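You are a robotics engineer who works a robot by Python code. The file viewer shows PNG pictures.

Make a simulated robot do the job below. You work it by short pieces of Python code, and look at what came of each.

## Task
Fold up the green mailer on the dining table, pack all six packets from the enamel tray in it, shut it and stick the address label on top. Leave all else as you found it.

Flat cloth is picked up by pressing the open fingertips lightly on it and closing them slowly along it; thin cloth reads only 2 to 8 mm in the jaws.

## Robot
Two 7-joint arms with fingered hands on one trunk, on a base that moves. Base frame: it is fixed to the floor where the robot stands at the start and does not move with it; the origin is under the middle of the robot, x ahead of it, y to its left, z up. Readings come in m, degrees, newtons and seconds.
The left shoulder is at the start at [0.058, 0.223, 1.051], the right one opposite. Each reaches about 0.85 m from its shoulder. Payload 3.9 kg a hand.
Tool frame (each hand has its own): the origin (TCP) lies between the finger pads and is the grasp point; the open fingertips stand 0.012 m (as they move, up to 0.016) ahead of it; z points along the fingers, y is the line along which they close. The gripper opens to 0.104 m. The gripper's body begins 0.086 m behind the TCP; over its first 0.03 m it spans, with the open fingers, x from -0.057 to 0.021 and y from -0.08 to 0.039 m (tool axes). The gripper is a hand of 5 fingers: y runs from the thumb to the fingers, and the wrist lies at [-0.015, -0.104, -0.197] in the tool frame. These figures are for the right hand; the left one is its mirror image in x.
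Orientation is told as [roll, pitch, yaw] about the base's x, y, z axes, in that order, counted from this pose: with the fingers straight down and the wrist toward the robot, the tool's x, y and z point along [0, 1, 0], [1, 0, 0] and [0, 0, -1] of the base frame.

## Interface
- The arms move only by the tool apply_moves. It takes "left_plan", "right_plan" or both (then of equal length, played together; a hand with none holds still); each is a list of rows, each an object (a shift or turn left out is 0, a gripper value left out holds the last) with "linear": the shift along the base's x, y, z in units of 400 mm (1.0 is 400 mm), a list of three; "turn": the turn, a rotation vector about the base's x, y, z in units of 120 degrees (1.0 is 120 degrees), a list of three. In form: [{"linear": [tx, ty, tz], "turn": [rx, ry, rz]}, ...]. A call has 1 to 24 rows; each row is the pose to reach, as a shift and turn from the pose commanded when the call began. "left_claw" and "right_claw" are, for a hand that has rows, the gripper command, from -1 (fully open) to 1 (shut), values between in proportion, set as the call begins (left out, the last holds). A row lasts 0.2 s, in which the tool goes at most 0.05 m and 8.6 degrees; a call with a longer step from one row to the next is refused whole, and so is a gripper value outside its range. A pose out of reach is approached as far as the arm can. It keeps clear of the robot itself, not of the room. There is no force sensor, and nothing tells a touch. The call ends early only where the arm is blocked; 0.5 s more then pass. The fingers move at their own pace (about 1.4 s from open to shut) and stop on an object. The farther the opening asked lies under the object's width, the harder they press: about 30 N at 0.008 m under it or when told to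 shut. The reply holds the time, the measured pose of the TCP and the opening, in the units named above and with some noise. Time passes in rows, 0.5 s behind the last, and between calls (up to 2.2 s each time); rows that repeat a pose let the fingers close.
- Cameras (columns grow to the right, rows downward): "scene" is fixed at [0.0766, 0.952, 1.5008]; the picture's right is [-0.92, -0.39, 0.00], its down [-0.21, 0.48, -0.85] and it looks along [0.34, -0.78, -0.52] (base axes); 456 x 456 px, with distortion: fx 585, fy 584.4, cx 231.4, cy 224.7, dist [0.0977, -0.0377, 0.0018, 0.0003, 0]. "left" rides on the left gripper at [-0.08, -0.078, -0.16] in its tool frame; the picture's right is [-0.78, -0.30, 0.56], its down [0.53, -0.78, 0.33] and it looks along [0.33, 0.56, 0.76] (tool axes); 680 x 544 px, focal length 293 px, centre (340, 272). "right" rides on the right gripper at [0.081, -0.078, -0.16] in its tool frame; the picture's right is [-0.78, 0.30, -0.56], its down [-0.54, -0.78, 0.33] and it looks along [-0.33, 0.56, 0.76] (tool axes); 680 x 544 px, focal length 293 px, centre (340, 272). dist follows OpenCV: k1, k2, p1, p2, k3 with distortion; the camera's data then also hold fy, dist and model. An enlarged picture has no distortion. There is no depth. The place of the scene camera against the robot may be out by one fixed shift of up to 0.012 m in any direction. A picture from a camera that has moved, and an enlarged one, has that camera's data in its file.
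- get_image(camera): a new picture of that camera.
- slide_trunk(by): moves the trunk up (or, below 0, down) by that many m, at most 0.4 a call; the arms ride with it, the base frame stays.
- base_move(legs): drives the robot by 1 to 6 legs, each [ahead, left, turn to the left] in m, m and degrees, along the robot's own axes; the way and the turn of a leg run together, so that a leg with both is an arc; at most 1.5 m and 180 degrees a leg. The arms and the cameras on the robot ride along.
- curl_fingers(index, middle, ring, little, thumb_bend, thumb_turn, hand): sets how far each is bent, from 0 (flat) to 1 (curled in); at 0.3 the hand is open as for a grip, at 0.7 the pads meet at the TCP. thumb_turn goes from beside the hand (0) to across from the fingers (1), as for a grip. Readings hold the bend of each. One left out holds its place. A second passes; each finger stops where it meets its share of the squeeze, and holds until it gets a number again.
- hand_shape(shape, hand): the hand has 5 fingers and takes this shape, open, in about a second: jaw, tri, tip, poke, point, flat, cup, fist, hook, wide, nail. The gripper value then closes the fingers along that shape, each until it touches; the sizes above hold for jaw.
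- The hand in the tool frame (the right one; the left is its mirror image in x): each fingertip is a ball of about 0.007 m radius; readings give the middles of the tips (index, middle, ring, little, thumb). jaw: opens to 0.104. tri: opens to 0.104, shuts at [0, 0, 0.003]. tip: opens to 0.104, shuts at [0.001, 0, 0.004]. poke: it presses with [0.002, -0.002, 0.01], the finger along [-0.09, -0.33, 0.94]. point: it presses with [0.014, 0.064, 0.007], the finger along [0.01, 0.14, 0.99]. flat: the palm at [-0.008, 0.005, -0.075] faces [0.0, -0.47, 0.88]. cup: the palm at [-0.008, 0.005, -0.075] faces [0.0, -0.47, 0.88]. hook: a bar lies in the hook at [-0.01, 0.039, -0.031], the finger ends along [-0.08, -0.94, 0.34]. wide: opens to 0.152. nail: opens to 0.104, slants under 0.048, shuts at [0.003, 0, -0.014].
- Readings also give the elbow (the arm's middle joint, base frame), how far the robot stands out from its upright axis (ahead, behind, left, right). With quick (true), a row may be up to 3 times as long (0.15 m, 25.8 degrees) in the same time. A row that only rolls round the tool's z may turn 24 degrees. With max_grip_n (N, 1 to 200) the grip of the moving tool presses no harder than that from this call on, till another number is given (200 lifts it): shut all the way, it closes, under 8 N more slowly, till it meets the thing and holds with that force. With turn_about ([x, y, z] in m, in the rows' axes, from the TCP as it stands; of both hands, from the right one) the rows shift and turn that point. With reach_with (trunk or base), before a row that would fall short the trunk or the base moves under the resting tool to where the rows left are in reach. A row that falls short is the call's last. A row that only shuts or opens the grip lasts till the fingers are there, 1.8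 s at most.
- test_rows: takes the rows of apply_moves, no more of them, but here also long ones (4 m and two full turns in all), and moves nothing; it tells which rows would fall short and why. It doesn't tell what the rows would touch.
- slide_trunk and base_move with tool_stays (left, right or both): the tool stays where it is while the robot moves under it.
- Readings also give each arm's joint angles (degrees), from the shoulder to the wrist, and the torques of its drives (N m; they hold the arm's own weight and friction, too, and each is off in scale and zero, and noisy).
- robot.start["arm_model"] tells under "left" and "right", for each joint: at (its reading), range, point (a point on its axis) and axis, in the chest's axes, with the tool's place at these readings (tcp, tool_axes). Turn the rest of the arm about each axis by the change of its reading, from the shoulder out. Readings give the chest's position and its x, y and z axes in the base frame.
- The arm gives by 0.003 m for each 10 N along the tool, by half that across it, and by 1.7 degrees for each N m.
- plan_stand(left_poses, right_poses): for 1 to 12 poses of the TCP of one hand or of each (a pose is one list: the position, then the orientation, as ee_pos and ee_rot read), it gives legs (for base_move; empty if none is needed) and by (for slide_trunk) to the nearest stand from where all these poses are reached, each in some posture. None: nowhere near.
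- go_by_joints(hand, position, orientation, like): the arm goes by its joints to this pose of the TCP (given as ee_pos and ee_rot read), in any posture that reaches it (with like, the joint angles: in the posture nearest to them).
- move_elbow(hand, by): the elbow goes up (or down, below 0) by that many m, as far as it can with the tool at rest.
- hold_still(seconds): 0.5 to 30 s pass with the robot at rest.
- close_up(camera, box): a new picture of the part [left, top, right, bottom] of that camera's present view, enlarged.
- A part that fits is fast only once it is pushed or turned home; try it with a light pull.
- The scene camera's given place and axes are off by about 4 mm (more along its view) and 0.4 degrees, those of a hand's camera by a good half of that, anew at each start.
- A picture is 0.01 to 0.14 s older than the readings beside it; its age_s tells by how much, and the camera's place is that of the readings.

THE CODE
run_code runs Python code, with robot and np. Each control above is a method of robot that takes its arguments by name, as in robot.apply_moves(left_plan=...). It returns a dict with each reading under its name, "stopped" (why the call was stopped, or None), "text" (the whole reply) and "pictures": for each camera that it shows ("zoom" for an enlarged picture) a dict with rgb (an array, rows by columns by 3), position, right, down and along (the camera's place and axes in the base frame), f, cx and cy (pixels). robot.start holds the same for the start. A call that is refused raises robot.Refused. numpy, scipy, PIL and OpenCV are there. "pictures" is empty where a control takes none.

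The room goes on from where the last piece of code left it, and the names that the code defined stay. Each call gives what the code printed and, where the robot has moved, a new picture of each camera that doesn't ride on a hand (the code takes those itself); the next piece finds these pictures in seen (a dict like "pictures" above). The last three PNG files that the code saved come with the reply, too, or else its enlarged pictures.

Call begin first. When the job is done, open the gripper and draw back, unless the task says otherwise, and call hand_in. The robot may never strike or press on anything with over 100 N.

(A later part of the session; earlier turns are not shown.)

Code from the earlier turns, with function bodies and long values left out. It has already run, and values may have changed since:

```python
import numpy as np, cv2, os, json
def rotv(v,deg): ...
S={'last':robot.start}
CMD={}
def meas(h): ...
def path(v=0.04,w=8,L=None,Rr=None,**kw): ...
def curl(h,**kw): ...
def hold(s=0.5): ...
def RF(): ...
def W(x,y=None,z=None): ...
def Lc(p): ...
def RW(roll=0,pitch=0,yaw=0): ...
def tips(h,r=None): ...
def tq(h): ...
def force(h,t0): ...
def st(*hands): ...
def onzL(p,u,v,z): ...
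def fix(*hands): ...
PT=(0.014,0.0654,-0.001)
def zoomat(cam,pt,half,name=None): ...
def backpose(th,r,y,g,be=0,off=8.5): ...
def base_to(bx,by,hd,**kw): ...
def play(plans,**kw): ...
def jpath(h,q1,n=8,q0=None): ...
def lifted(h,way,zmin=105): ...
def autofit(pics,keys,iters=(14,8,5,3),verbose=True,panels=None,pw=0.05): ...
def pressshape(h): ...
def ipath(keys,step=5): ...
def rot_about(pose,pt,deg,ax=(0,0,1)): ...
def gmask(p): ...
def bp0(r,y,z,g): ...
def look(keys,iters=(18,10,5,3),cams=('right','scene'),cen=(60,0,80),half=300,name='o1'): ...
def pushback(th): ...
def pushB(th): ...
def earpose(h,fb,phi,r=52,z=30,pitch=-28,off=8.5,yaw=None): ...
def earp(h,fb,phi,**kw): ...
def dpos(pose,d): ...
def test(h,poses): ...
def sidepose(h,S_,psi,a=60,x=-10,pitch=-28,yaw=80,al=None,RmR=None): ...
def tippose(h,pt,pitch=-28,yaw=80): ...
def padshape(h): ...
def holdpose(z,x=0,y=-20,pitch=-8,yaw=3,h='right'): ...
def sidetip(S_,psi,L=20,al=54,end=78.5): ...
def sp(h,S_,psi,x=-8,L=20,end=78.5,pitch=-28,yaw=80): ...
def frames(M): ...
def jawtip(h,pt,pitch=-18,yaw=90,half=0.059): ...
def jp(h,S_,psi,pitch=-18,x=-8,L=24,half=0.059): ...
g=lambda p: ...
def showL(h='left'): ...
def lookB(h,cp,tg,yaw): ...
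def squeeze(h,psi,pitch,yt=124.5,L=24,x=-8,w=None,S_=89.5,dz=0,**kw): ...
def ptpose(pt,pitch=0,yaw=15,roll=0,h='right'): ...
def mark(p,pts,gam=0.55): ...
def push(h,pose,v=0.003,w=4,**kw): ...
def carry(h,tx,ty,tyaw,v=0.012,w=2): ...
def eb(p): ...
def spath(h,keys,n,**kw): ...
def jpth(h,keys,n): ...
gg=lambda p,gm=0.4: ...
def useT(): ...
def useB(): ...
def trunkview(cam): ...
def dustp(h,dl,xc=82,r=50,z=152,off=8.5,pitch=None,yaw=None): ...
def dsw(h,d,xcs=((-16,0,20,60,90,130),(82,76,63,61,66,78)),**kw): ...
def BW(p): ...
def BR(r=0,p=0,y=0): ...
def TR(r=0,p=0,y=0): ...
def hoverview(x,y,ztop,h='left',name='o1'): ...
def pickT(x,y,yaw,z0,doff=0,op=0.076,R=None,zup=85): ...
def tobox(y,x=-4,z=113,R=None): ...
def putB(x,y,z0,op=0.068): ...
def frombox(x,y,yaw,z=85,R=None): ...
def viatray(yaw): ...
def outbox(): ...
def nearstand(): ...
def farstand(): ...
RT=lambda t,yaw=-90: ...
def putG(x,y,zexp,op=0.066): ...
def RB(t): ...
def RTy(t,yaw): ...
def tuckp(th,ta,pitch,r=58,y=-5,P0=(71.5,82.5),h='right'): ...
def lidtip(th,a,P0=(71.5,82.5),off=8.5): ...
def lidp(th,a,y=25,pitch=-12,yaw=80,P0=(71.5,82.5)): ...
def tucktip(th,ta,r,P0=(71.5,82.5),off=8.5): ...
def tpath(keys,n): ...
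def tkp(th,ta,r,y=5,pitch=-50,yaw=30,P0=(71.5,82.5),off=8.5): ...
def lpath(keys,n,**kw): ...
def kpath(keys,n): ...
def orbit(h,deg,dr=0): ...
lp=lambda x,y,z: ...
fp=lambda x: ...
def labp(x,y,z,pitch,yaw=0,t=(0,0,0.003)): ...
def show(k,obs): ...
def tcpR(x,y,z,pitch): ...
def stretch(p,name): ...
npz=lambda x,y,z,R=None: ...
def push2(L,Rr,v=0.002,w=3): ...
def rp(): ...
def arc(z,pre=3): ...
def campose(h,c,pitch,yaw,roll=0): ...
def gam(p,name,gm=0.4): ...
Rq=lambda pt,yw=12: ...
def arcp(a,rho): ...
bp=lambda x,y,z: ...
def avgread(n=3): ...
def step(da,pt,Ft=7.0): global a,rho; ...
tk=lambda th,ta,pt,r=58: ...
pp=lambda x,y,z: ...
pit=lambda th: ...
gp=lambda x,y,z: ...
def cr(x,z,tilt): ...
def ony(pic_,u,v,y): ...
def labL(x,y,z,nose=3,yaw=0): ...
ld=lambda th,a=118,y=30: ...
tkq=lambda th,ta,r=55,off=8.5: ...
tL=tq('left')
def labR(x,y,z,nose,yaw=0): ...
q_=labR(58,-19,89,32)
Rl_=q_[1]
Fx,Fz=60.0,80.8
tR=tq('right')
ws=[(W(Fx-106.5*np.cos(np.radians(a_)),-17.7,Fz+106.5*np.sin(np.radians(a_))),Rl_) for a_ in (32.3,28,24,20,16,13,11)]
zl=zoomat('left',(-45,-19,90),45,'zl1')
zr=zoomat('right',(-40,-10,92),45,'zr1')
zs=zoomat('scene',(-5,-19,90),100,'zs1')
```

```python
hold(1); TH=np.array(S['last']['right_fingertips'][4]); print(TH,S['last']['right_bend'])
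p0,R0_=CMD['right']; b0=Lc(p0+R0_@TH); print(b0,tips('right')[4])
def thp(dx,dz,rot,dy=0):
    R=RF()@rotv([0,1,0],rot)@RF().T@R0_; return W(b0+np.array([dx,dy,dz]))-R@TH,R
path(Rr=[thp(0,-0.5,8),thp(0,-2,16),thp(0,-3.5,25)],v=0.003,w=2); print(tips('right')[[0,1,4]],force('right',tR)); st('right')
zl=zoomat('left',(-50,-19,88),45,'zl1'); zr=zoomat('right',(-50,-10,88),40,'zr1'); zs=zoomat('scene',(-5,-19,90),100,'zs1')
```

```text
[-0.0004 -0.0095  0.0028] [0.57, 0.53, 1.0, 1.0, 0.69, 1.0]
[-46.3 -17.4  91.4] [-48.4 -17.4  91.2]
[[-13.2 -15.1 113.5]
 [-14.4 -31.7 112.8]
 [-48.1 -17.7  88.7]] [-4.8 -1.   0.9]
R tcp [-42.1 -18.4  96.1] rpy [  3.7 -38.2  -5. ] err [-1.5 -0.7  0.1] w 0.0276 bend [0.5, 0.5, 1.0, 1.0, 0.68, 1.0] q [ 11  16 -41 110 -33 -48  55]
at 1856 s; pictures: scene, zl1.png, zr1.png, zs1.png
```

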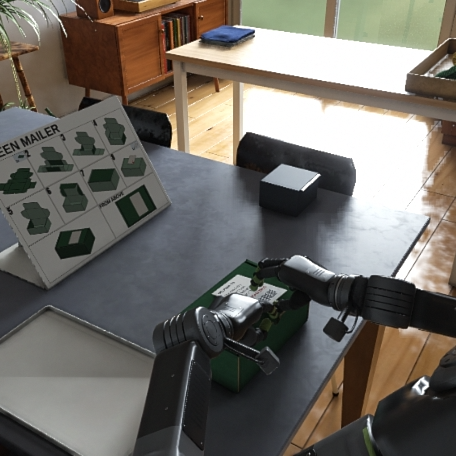

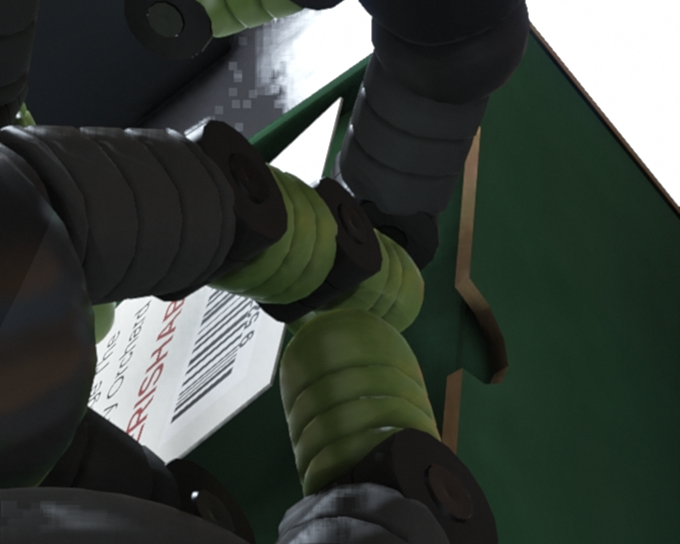

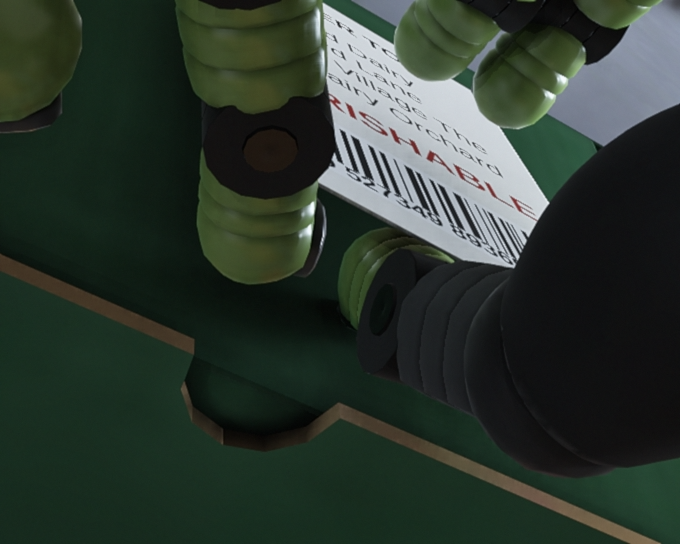

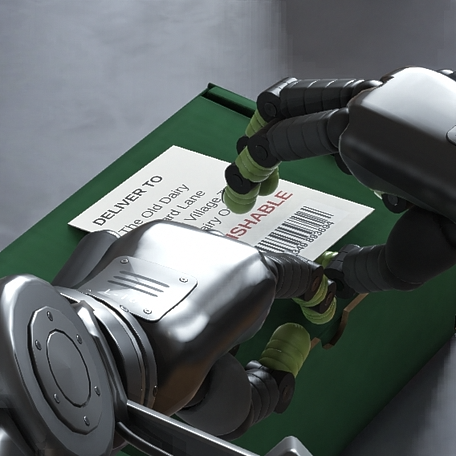

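```python
p,R=meas('left')
X=show('nearR',[(zl,342,97),(zs,375,209)]); show('9',[(zl,247,342),(zr,353,178)]); show('notchL',[(zl,462,369),(zr,193,353)])
print([onzL(zl,271,385,z) for z in (96,98,100)],[ony(zl,271,385,y) for y in (16,18)],onzL(zs,68,227,83.5),onzL(zs,175,146,83.5),tips('left')[0])
```

```text
nearR [-53.  -62.4  96. ] tool [ -7.8 133.7  36.4] [array([ 5.2, -3.2]), array([-2.4, -0.8])]
9 [-33.1  -9.8  92.5] tool [21.  87.5 21.4] [array([-8. , -5.4]), array([-6.8,  7.6])]
notchL [-69.    9.1  78.3] tool [-11.1  59.1  25.2] [array([-4.6, -2.3]), array([-4. ,  4.9])]
[array([-48.1,  16. ,  96. ]), array([-50.6,  19.5,  98. ]), array([-53.1,  23.1, 100. ])] [array([-48.2,  16. ,  96.1]), array([-49.6,  18. ,  97.2])] [57.2 14.7 83.5] [ 54.3 -62.7  83.5] [-73.2  15.6 103.2]
at 1856 s; pictures: none, as the robot has not moved
```

```python
path(L=[pp(-66,8,99),pp(-61.5,7,98)],v=0.002); print(tips('left')[0])
zs0=zoomat('scene',(-5,-19,90),100,'zs0')
path(Rr=[thp(-6,-5,25)],v=0.0006); print(tips('right')[4],force('right',tR))
zl=zoomat('left',(-50,-19,88),45,'zl1'); zr=zoomat('right',(-50,-10,88),40,'zr1'); zs=zoomat('scene',(-5,-19,90),100,'zs1')
```

```text
[-62.6  10.8  94.3]
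[-53.1 -16.8  90.1] [-4.9 -1.   0.2]
at 1861 s; pictures: scene, zl1.png, zr1.png, zs1.png
```

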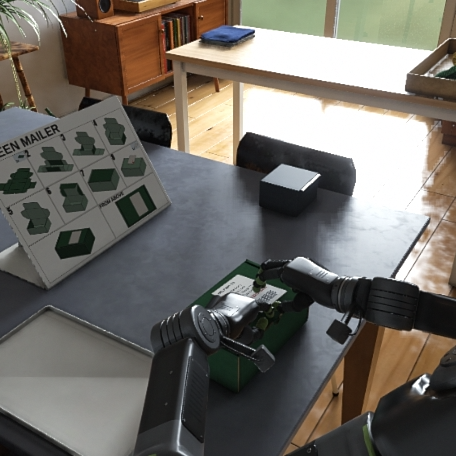

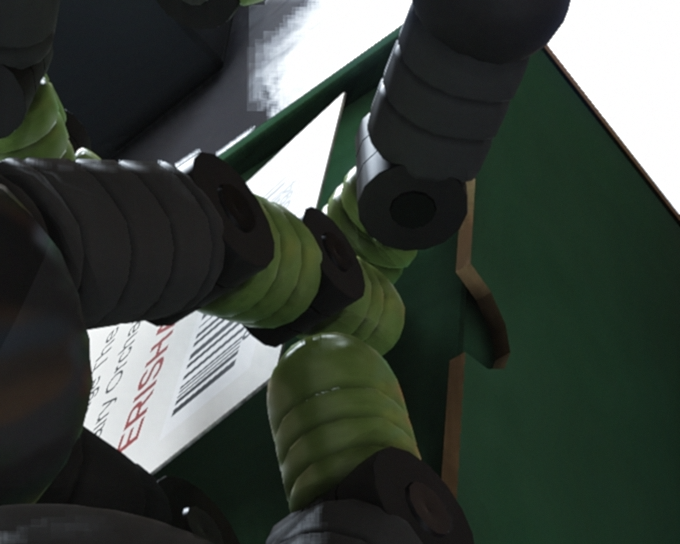

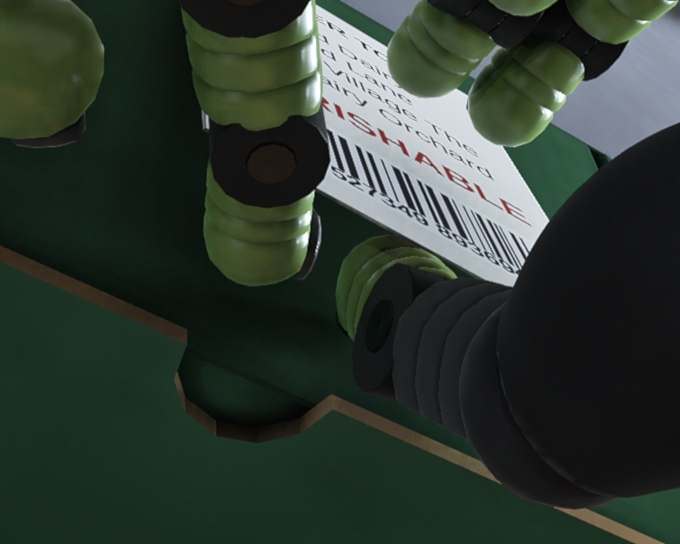

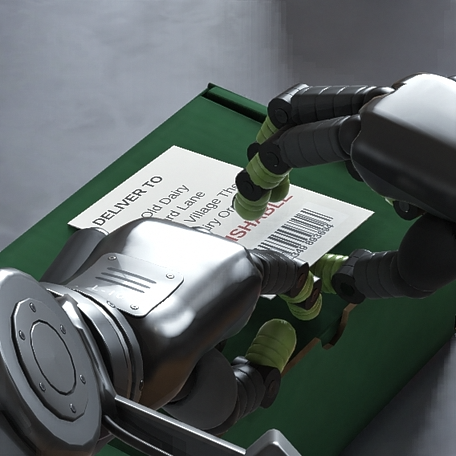

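```python
def avg_th(n=3):
    A=[]
    for i in range(n):
        hold(0.5); p,R=meas('right'); A.append(np.r_[tips('right')[4],Lc(p+R@TH),force('right',tR)])
    return np.round(np.mean(A,0),1)
tR=tq('right'); print(avg_th())
for dz in (-6.5,-8,-9.5):
    push('right',thp(-7,dz,25),v=0.0006); A=avg_th(2); print(dz,A)
    if A[8]>1.5: break
zl=zoomat('left',(-55,-19,85),35,'zl1'); zr=zoomat('right',(-55,-15,85),30,'zr1'); gam(zl,'zl1',0.6); gam(zr,'zr1',0.6)
```

```text
[-52.9 -17.   90.  -53.1 -17.7  86.6   0.2   0.1  -0.2]
-6.5 [-51.6 -17.8  88.2 -53.5 -18.2  85.4   0.4  -0.    0.6]
-8 [-51.8 -17.6  88.1 -53.8 -16.9  84.2   0.6  -0.6   3.1]
at 1867 s; pictures: scene, zl1.png, zr1.png
```

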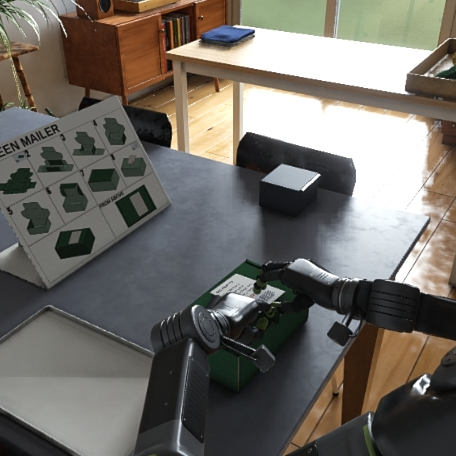

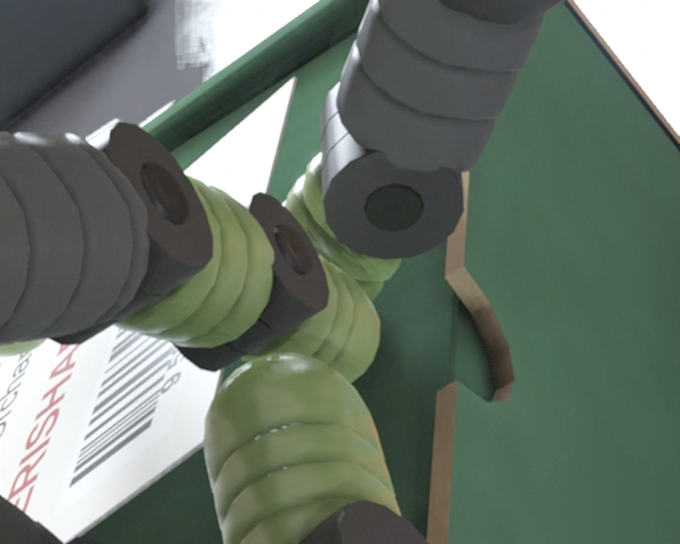

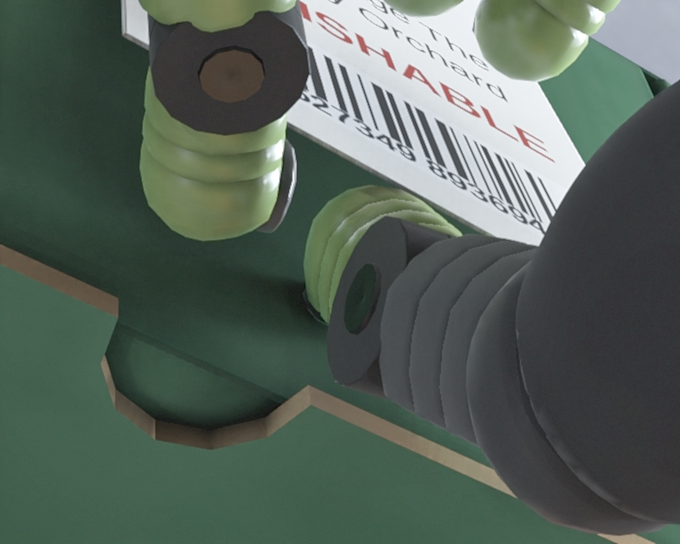

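```python
push('right',thp(-7,-6.8,25),v=0.0006)
for dx in (-10,-13):
    push('right',thp(dx,-6.8,25),v=0.0004); print(dx,avg_th(1))
zl=zoomat('left',(-55,-19,85),35,'zl1'); zr=zoomat('right',(-55,-15,85),30,'zr1'); gam(zl,'zl1',0.6); gam(zr,'zr1',0.6); zs=zoomat('scene',(-5,-19,90),100,'zs1')
```

```text
-10 [-57.1 -16.8  88.3 -57.5 -17.4  85.3   1.8   0.4   0.2]
-13 [-57.9 -17.2  88.2 -59.8 -17.8  85.2   1.2   0.6   1.8]
at 1873 s; pictures: scene, zl1.png, zr1.png, zs1.png
```

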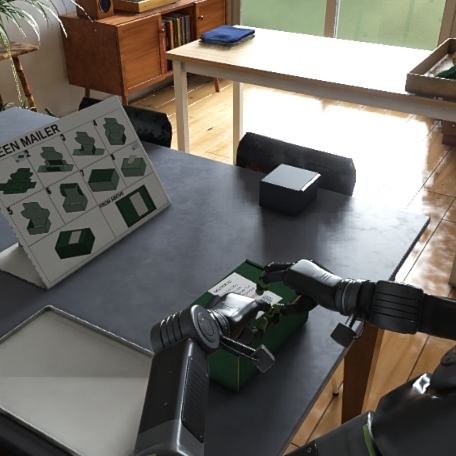

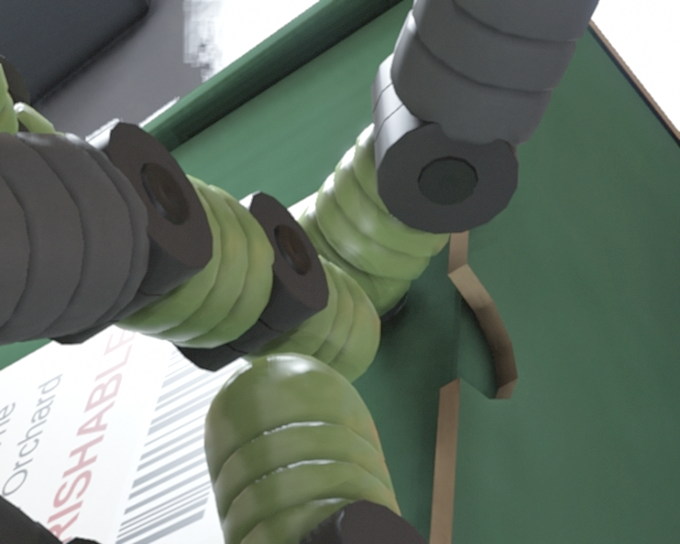

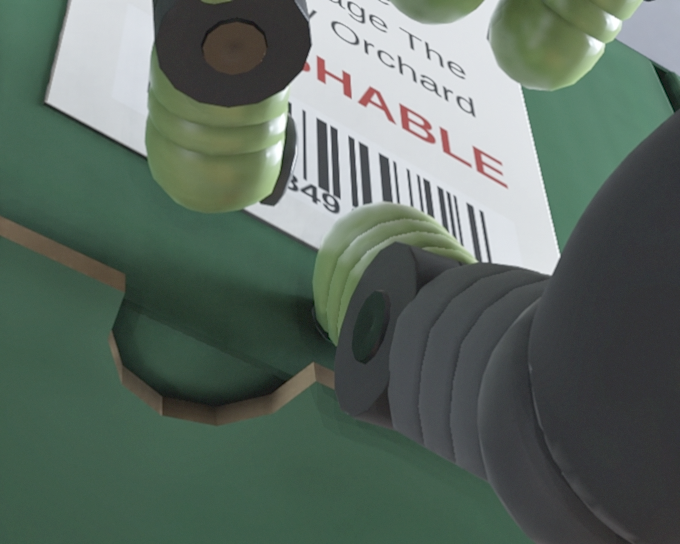

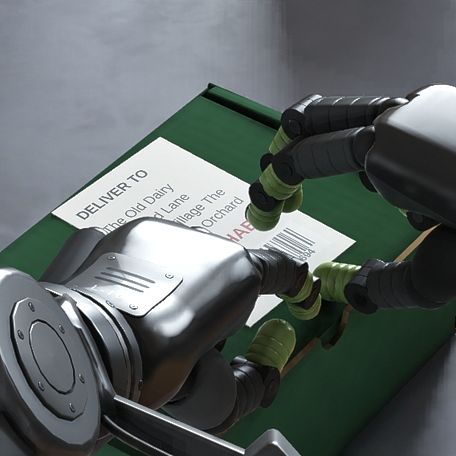

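```python
push2(pp(-63,12,115),thp(-13,12,25),v=0.003)
path(L=[pp(-40,70,160),(W(30,165,170),RW(0,-10,-80))],Rr=[thp(-40,50,25,dy=-20),(W(-60,-120,190),RW(0,-20,20))],v=0.015)
zl=zoomat('left',(0,-10,82),110,'zl1'); zr=zoomat('right',(0,-10,82),110,'zr1'); zs=zoomat('scene',(0,-5,80),130,'zs1')
```

```text
at 1879 s; pictures: scene, zl1.png, zr1.png, zs1.png
```

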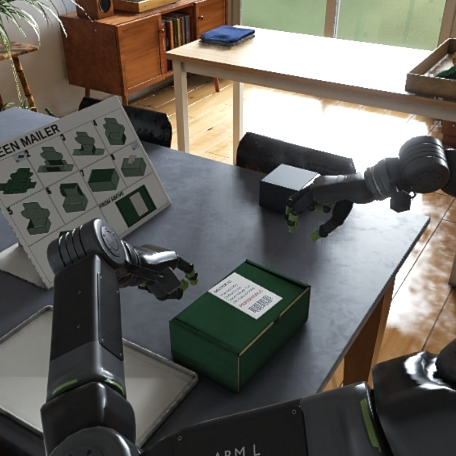

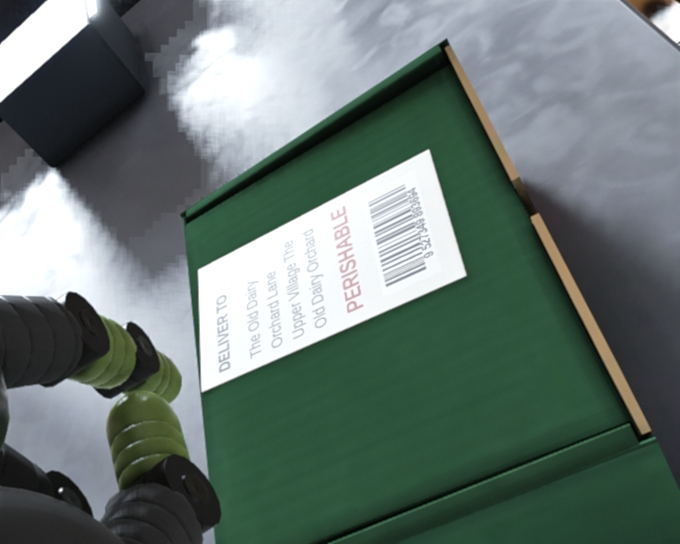

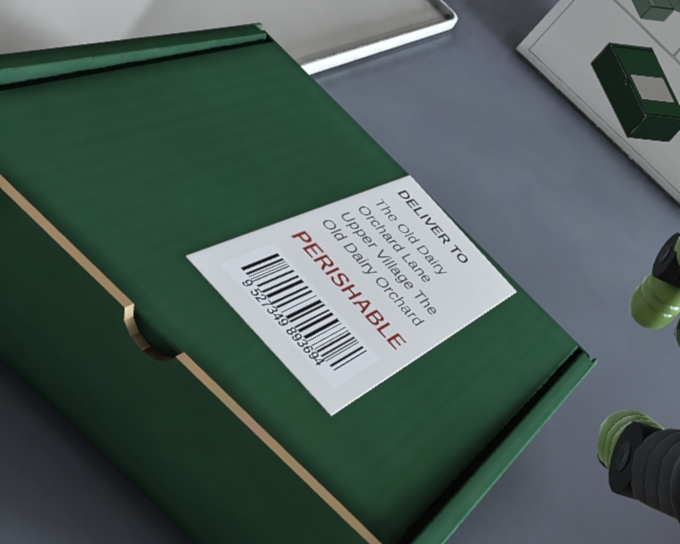

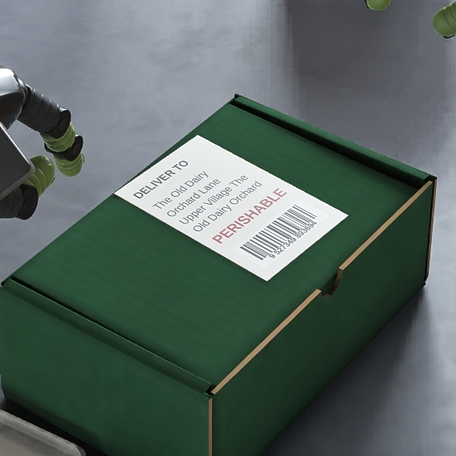

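```python
p,R=meas('left')
for k,a_,b_,c_ in [('farL',(201,392),(410,175),(113,193)),('farR',(198,270),(517,291),(198,135)),('nearR',(429,149),(332,416),(348,214)),('nearL',(467,276),(186,255),(266,281)),('notchL',(538,213),(128,308),(322,293)),('backR wall',(181,214),(596,361),(235,94))]:
    show(k,[(zl,*a_),(zr,*b_)]); show('   3 cams',[(zl,*a_),(zr,*b_),(zs,*c_)])
print('back edge',onzL(zl,190,300,82),onzL(zl,215,530,82),onzL(zr,300,70,82),onzL(zr,560,330,82))
```

```text
farL [71.2 14.8 84.6] tool [ 13.3 136.3 107. ] [array([-1.7, -0.5]), array([-1.4,  0.7])]
   3 cams [69.9 14.2 85.3] tool [ 11.9 136.8 106.3] [array([-0.3, -3.8]), array([-1.6,  1.3]), array([-2.8,  0.4])]
farR [ 66.2 -61.5  84. ] tool [ -5.  209.3 120.3] [array([-2. , -0.6]), array([-1.8,  1. ])]
   3 cams [ 64.7 -62.   84.7] tool [ -6.6 209.6 119.6] [array([-0.2, -3.8]), array([-1.9,  2.2]), array([-3.4,  0.1])]
nearR [-47.8 -53.9  79.6] tool [-115.9  181.4  119.9] [array([-1.2, -0.1]), array([-1.4,  0.6])]
   3 cams [-48.5 -54.5  80.4] tool [-116.7  182.   119.2] [array([-0.7, -3.4]), array([-0.7,  1.8]), array([-2.3,  1.4])]
nearL [-42.6  23.1  80.3] tool [-97.3 107.7 106.3] [array([-1.5, -0.1]), array([-1.7,  0.5])]
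   3 cams [-43.5  22.3  81.1] tool [-98.2 108.5 105.7] [array([-0.6, -4. ]), array([-1.6,  1.8]), array([-2.7,  1. ])]
notchL [-72.   13.3  81.8] tool [-127.9  112.4  105.6] [array([-1.3,  0. ]), array([-1.5,  0.4])]
   3 cams [-73.1  12.5  81.9] tool [-129.1  113.   105.6] [array([ 1. , -3.1]), array([-2.9,  3.5]), array([-3.5, -0.6])]
backR wall [  73.2 -113.1   82.3] tool [ -7.2 260.3 130.9] [array([-1.4, -0.5]), array([-1.3,  0.8])]
   3 cams [  72.2 -113.4   82.9] tool [ -8.2 260.4 130.3] [array([-0.6, -2.5]), array([-1. ,  1.5]), array([-2. ,  0.5])]
back edge [ 72.6 -46.2  82. ] [72.1 82.9 82. ] [73.1 87.7 82. ] [ 72.1 -89.8  82. ]
at 1879 s; pictures: none, as the robot has not moved
```

```python
Rb=RW(0,-5,-85)
path(L=[bp(62,45,120),bp(62,45,98)],v=0.012); fix('left')
def avgL(n=3):
    A=[]
    for i in range(n):
        hold(0.5); p,R=meas('left'); A.append(np.r_[tips('left')[0],Lc(p+R@(np.array(PT)*[-1,1,1])),force('left',tL)])
    return np.round(np.mean(A,0),1)
tL=tq('left')
for z in (95,93,91.5,90,88.5,87):
    push('left',bp(62,45,z),v=0.001); A=avgL(2); print(z,A)
    if A[8]>3: break
zr=zoomat('right',(62,35,86),25,'zr1'); gam(zr,'zr1',0.7)
```

```text
95 [59.2 47.8 95.3 59.5 44.4 96.  -0.  -0.2 -0.7]
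93 [62.  48.3 93.2 62.4 45.  93.9 -0.1 -0.5 -0.4]
91.5 [61.6 48.9 92.3 62.  45.4 93.   0.  -0.3 -0.4]
90 [60.8 48.4 88.9 61.5 45.9 90.4  0.4 -0.6 -1.2]
88.5 [60.2 47.9 88.1 60.9 45.3 89.6  0.2  0.   0.3]
87 [60.6 47.9 87.9 60.6 44.6 89.2  0.   0.6  2.6]
at 1892 s; pictures: scene, zr1.png
```

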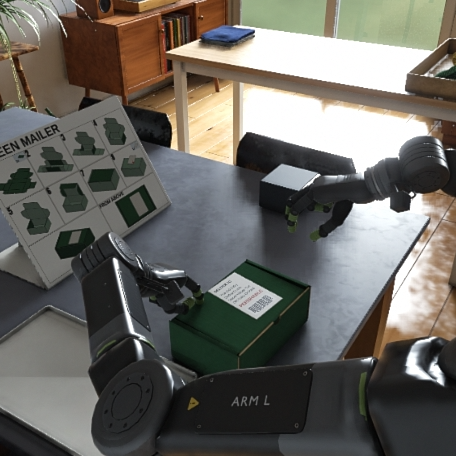

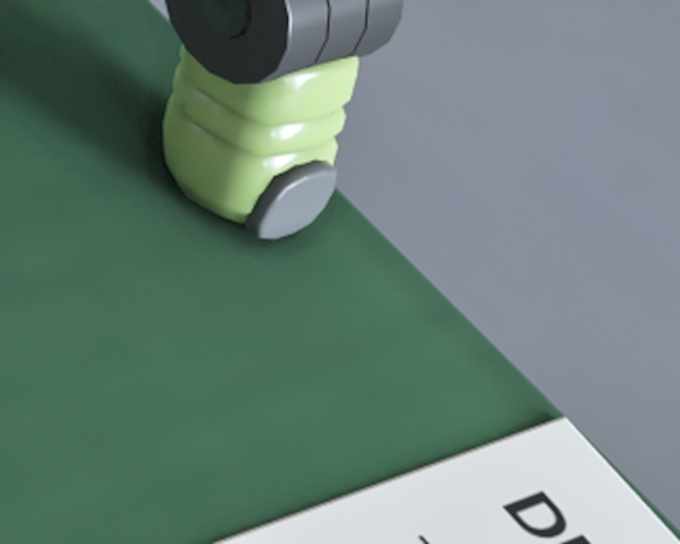

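```python
push('left',bp(62,45,100),v=0.003); path(L=[bp(84,20,102),bp(85,-7,100),bp(85,-7,89.6)],v=0.005); tL=tq('left'); print(avgL(2))
for x in (78,74,70):
    push('left',bp(x,-7,89.6),v=0.001); print(x,avgL(1))
zr=zoomat('right',(10,-15,82),80,'zr1'); zs=zoomat('scene',(0,-5,80),130,'zs1')
```

```text
[82.  -4.2 89.2 82.4 -8.  90.6  0.4 -0.5 -0.2]
78 [76.8 -2.8 86.1 77.3 -6.5 87.5  0.2 -0.2  0.4]
74 [73.  -3.1 87.9 73.5 -7.3 88.9  1.3 -0.1  0.9]
70 [69.5 -5.6 89.8 70.  -6.8 90.1  0.8 -1.   0.7]
at 1904 s; pictures: scene, zr1.png, zs1.png
```

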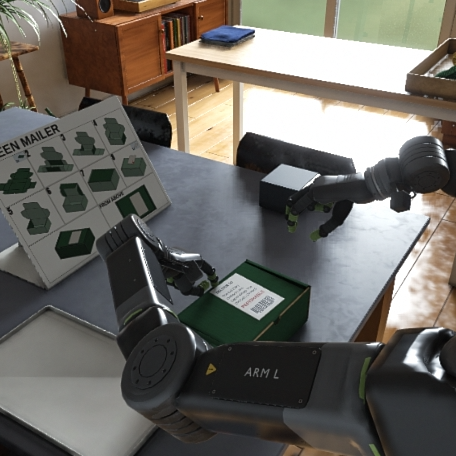

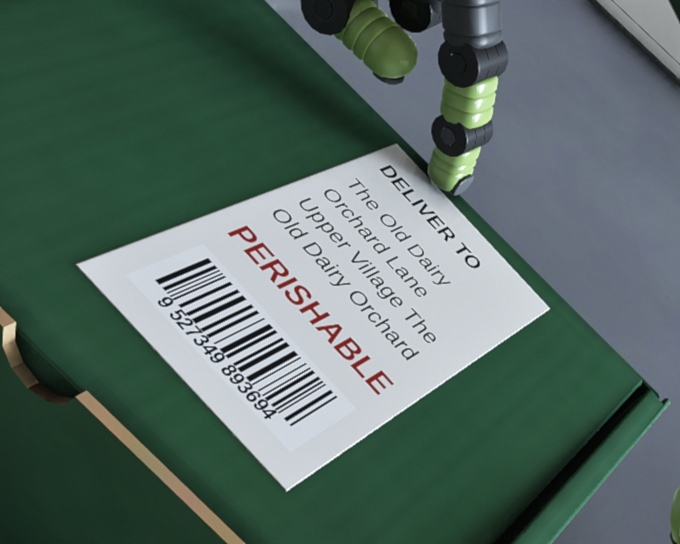

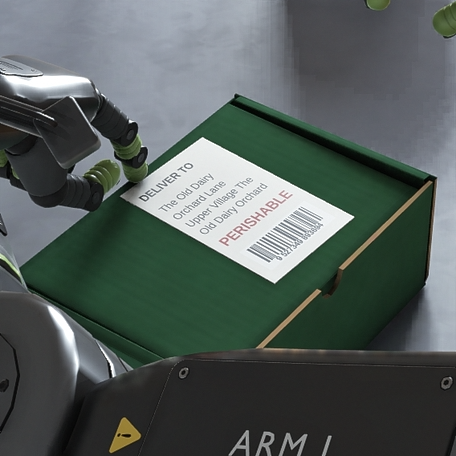

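```python
def labpose(z_,pts):
    "farL,farR,nearR,nearL pixels in the right camera"
    P=[]
    for (u,v) in pts:
        q=onzL(z_,u,v,82); q=onzL(z_,u,v,81.8+0.038*q[0]); P.append(q)
    P=np.array(P); c=P.mean(0); d=(P[0]+P[1]-P[2]-P[3])/2
    print(P.round(1).tolist(),'centre',c.round(1),'yaw',round(np.degrees(np.arctan2(d[1],d[0])),1),'len',round(np.linalg.norm(d),1)); return c
labpose(zr,[(397,144),(550,309),(286,491),(76,264)]);
for x in (66,63.5):
    push('left',bp(x,-7,89.3),v=0.001); print(x,avgL(1))
zr=zoomat('right',(10,-15,82),80,'zr1')
```

```text
[[67.4, 13.5, 84.5], [62.8, -62.6, 84.3], [-51.1, -55.7, 79.8], [-46.4, 20.8, 80.0]] centre [  8.2 -21.   82.2] yaw -3.6 len 114.2
66 [66.1 -3.6 89.2 65.3 -6.7 90.3  1.2 -0.3  1.9]
63.5 [61.3 -5.3 88.7 61.6 -6.6 90.   0.4 -0.6  1.4]
at 1907 s; pictures: scene, zr1.png
```

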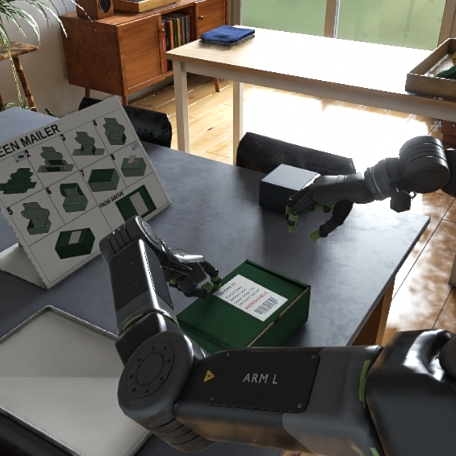

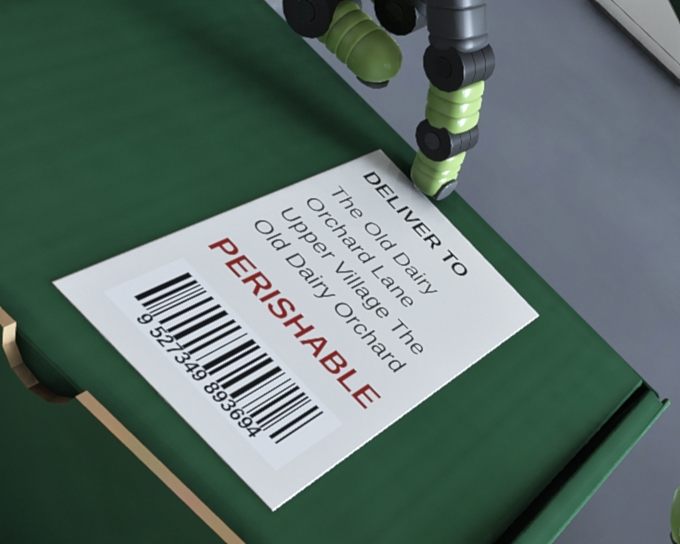

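```python
labpose(zr,[(381,149),(539,315),(273,511),(52,282)]);
push('left',bp(67,-7,91),v=0.001); push('left',bp(68,-7,102),v=0.003)
zr=zoomat('right',(10,-15,82),80,'zr1'); zs=zoomat('scene',(0,-5,80),130,'zs1')
```

```text
[[60.1, 14.4, 84.2], [56.9, -61.8, 84.1], [-57.2, -57.5, 79.6], [-54.2, 19.1, 79.7]] centre [  1.4 -21.5  81.9] yaw -2.3 len 114.4
at 1909 s; pictures: scene, zr1.png, zs1.png
```

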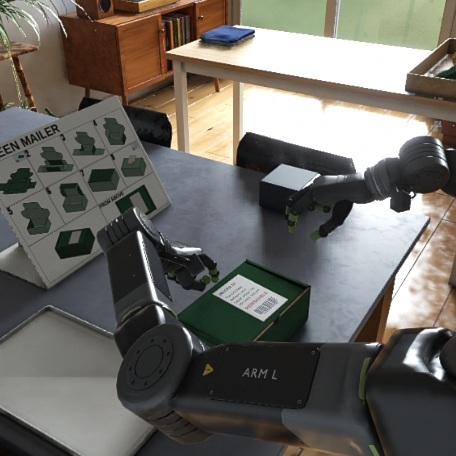

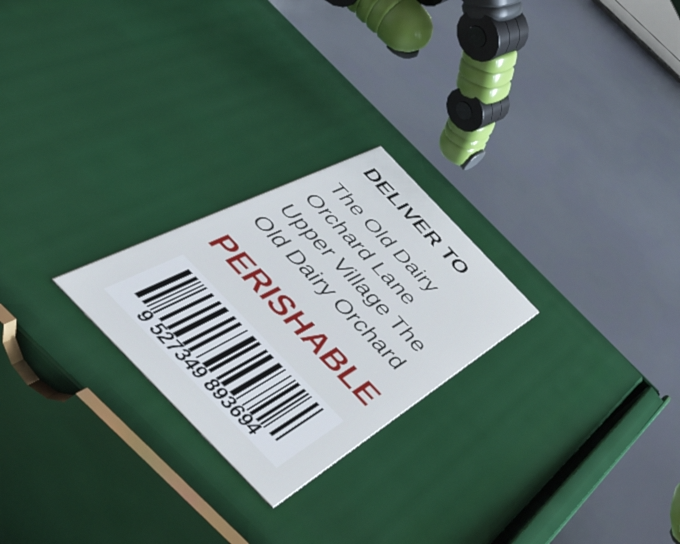

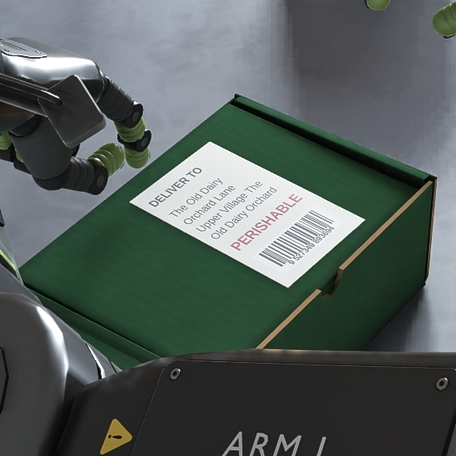

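```python
path(L=[bp(42,-40,106),bp(40,-77,102),bp(40,-77,92)],v=0.006); fix('left'); tL=tq('left'); push('left',bp(40,-77,88.8),v=0.001); print(avgL(2))
for y in (-71,-67,-64.5):
    push('left',bp(40,y,88.8),v=0.001); print(y,avgL(1))
push('left',bp(40,-69,91),v=0.001); push('left',bp(40,-69,104),v=0.004); path(L=[bp(60,20,125)],v=0.012)
zr=zoomat('right',(10,-15,82),80,'zr1'); zs=zoomat('scene',(0,-5,80),130,'zs1')
```

```text
[ 41.3 -74.8  88.1  41.2 -76.8  89.2  -0.4   1.    1.8]
-71 [ 40.  -70.5  86.6  40.  -72.1  87.6  -0.7  -0.3   2. ]
-67 [ 41.2 -63.1  88.   41.9 -66.   89.1  -0.4  -0.7   0. ]
-64.5 [ 42.  -62.6  87.7  41.8 -64.5  88.9  -0.3  -1.1  -0.2]
at 1926 s; pictures: scene, zr1.png, zs1.png
```

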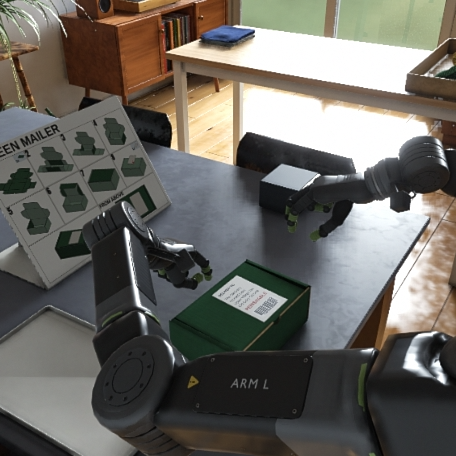

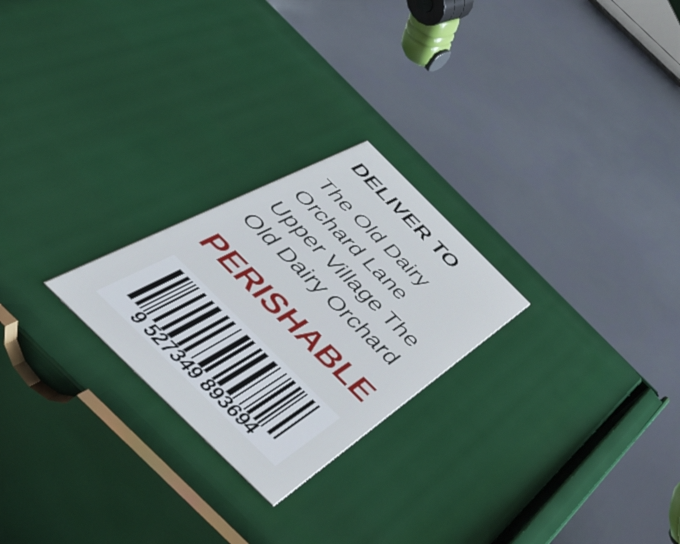

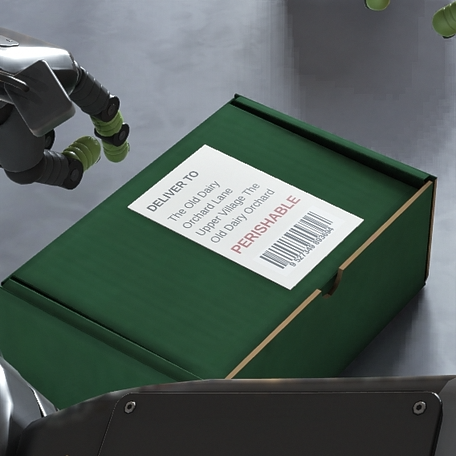

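```python
labpose(zr,[(367,141),(530,305),(274,506),(44,283)]);
path(L=[bp(2,-22,105),bp(2,-22,95)],v=0.008); fix('left'); tL=tq('left')
for z in (92,90.5,89,88,87,86):
    push('left',bp(2,-22,z),v=0.0006); A=avgL(1); print(z,A)
    if A[8]>4: break
zr=zoomat('right',(10,-15,82),80,'zr1'); zl=zoomat('left',(-10,-19,82),70,'zl1')
```

```text
[[57.6, 18.6, 84.1], [56.9, -57.9, 84.0], [-56.6, -57.1, 79.6], [-56.3, 19.4, 79.6]] centre [  0.4 -19.2  81.8] yaw -0.4 len 113.8
92 [  2.5 -20.6  91.    2.3 -22.5  92.2   0.3   1.    1.1]
90.5 [  3.7 -21.   90.2   3.6 -22.9  91.4   0.5   0.8   0.5]
89 [  3.1 -21.4  88.2   2.9 -23.3  89.4   0.2   0.7   0.2]
88 [  1.  -21.   87.2   0.9 -22.9  88.4   0.4   0.9   1.1]
87 [  1.8 -19.8  87.3   1.3 -22.5  89.    0.5   0.8   2.2]
86 [  1.2 -22.2  87.1   2.  -24.4  88.2  -0.3  -0.2   1.8]
at 1937 s; pictures: scene, zr1.png, zl1.png
```

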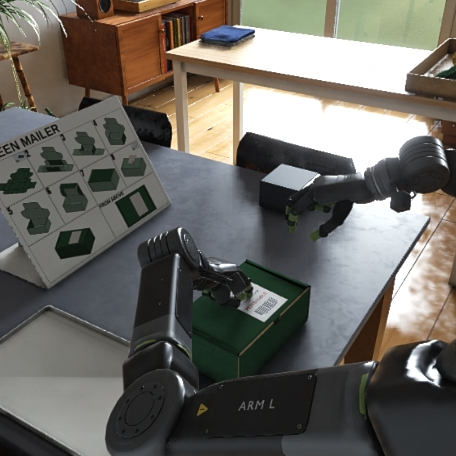

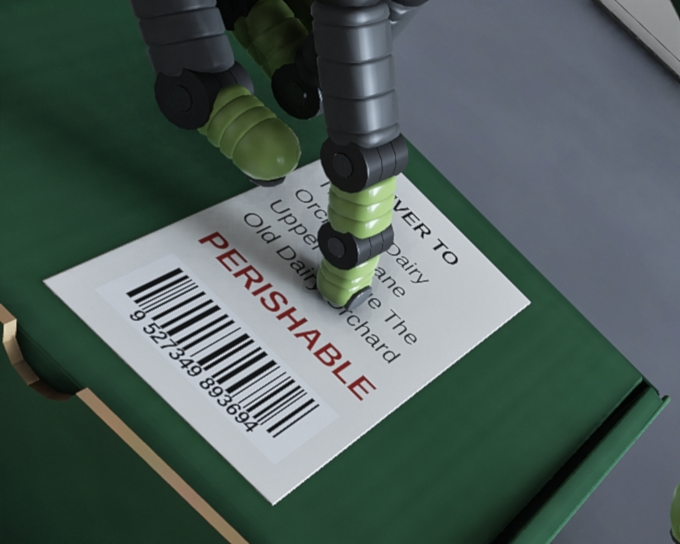

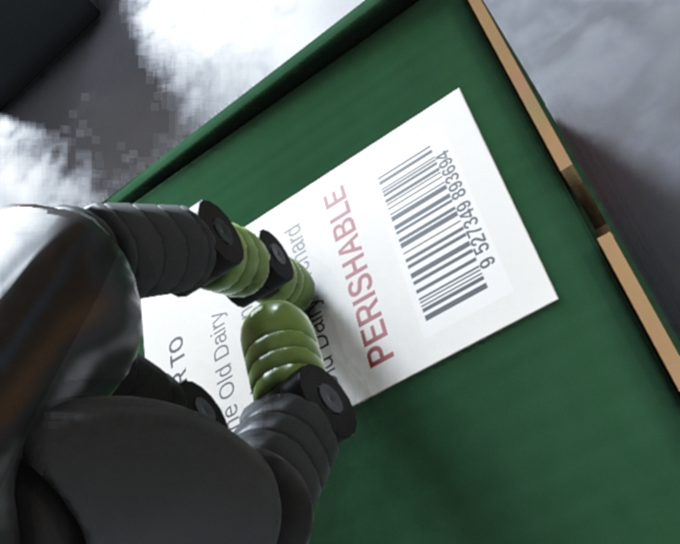

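```python
print(np.round(avgL(3),1))
zr=zoomat('right',(10,-15,82),80,'zr1')
```

```text
[  0.7 -19.3  86.    1.4 -21.7  87.3   0.2  -0.    2.8]
at 1939 s; pictures: scene, zr1.png
```

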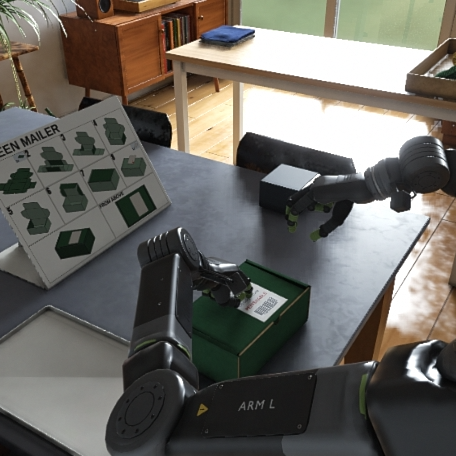

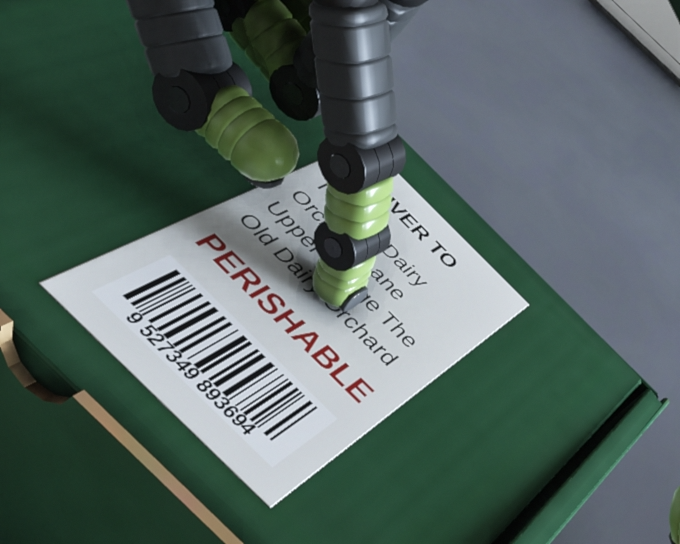

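```python
def whiteA(z_):
    a=z_['rgb'].astype(int); m=(a.min(2)>130)&(np.abs(a[...,0]-a[...,1])<25)
    return int(m[100:520,20:560].sum())
print(whiteA(zr))
for z in (85,84,83):
    push('left',bp(2,-22,z),v=0.0005)
    a=avgL(2); zr=zoomat('right',(10,-15,82),80,'zr1'); print(z,a,whiteA(zr))
```

```text
67299
85 [  2.3 -20.3  86.2   2.6 -23.4  87.8   0.    0.4   4.9] 66706
84 [  2.6 -20.5  87.3   2.8 -23.4  88.3  -0.4   0.6   5.1] 67053
83 [  3.  -21.2  86.8   2.8 -23.4  88.   -0.7   0.1   6.2] 66305
at 1944 s; pictures: scene, zr1.png
```

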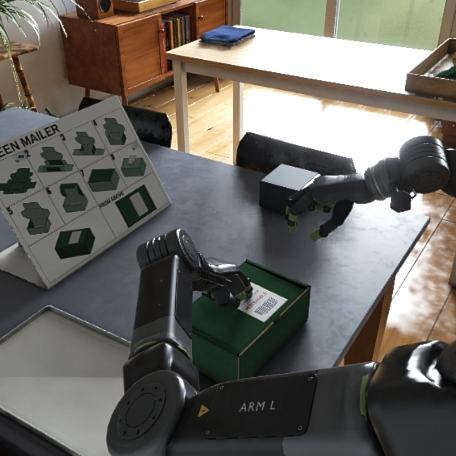

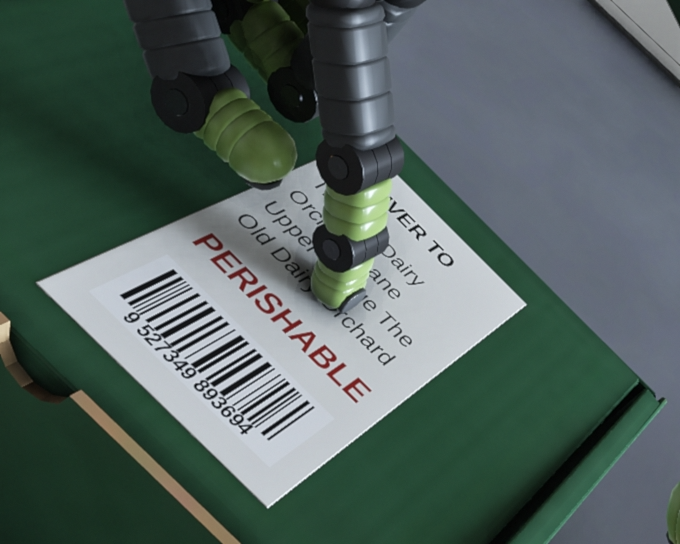

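```python
for z in (82,81):
    push('left',bp(2,-22,z),v=0.0005)
    a=avgL(3); zr=zoomat('right',(10,-15,82),80,'zr1'); print(z,a,whiteA(zr))
push('left',bp(2,-22,89),v=0.001)
push('left',bp(2,-22,96),v=0.003)
print(avgL(2)); zr=zoomat('right',(10,-15,82),80,'zr2'); print(whiteA(zr))
```

```text
82 [  2.3 -20.2  86.6   2.4 -22.4  87.7  -0.4   0.1   7.5] 65030
81 [  2.4 -21.   86.    2.3 -23.7  86.9  -0.1  -0.8   7.7] 64411
[  2.  -19.2  95.4   3.2 -23.   96.9   0.2   1.2   0.6]
72805
at 1953 s; pictures: scene, zr1.png, zr2.png
```

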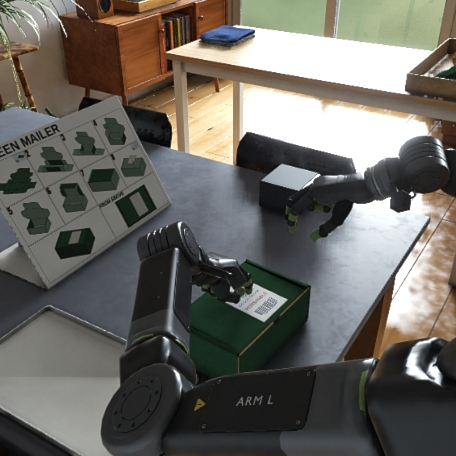

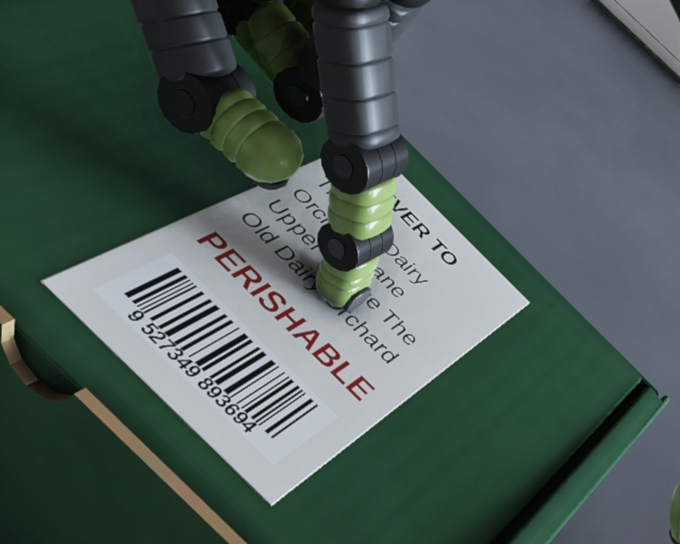

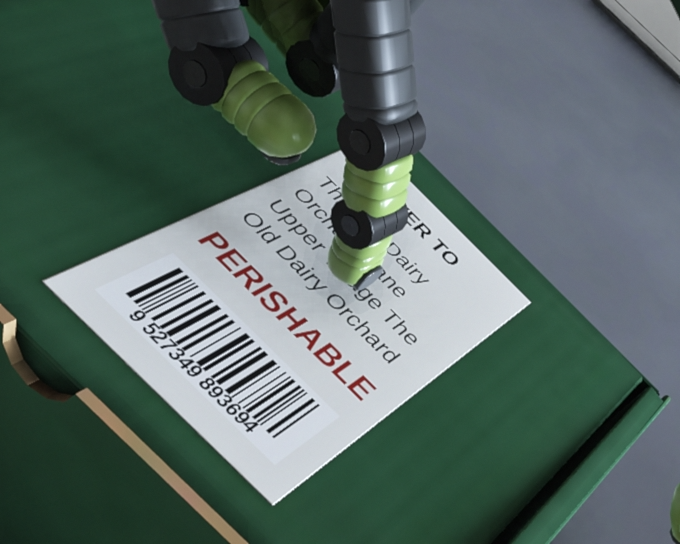

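```python
def presspt(x,y,depth=5.5,name='zr1'):
    zc=88+0.038*x
    push('left',bp(x,y-2.5,97),v=0.008)
    push('left',bp(x,y-2.5,zc+2.5),v=0.002)
    push('left',bp(x,y-2.5,zc-depth),v=0.0005)
    a=avgL(2); z_=zoomat('right',(10,-15,82),80,name); print((x,y),a,whiteA(z_))
    push('left',bp(x,y-2.5,zc+1),v=0.001)
    push('left',bp(x,y-2.5,97),v=0.003)
    return whiteA(z_)
w=presspt(30,-19,name='zr1')
if w>40000: w=presspt(-30,-19,name='zr2')
zr=zoomat('right',(10,-15,82),80,'zr3')
```

```text
(30, -19) [ 29.6 -20.8  88.1  31.2 -23.5  89.1   0.6   0.6   5.8] 70715
(-30, -19) [-30.3 -21.5  85.5 -29.9 -23.5  85.9   0.6  -0.    7.8] 66538
at 1973 s; pictures: scene, zr1.png, zr2.png, zr3.png
```

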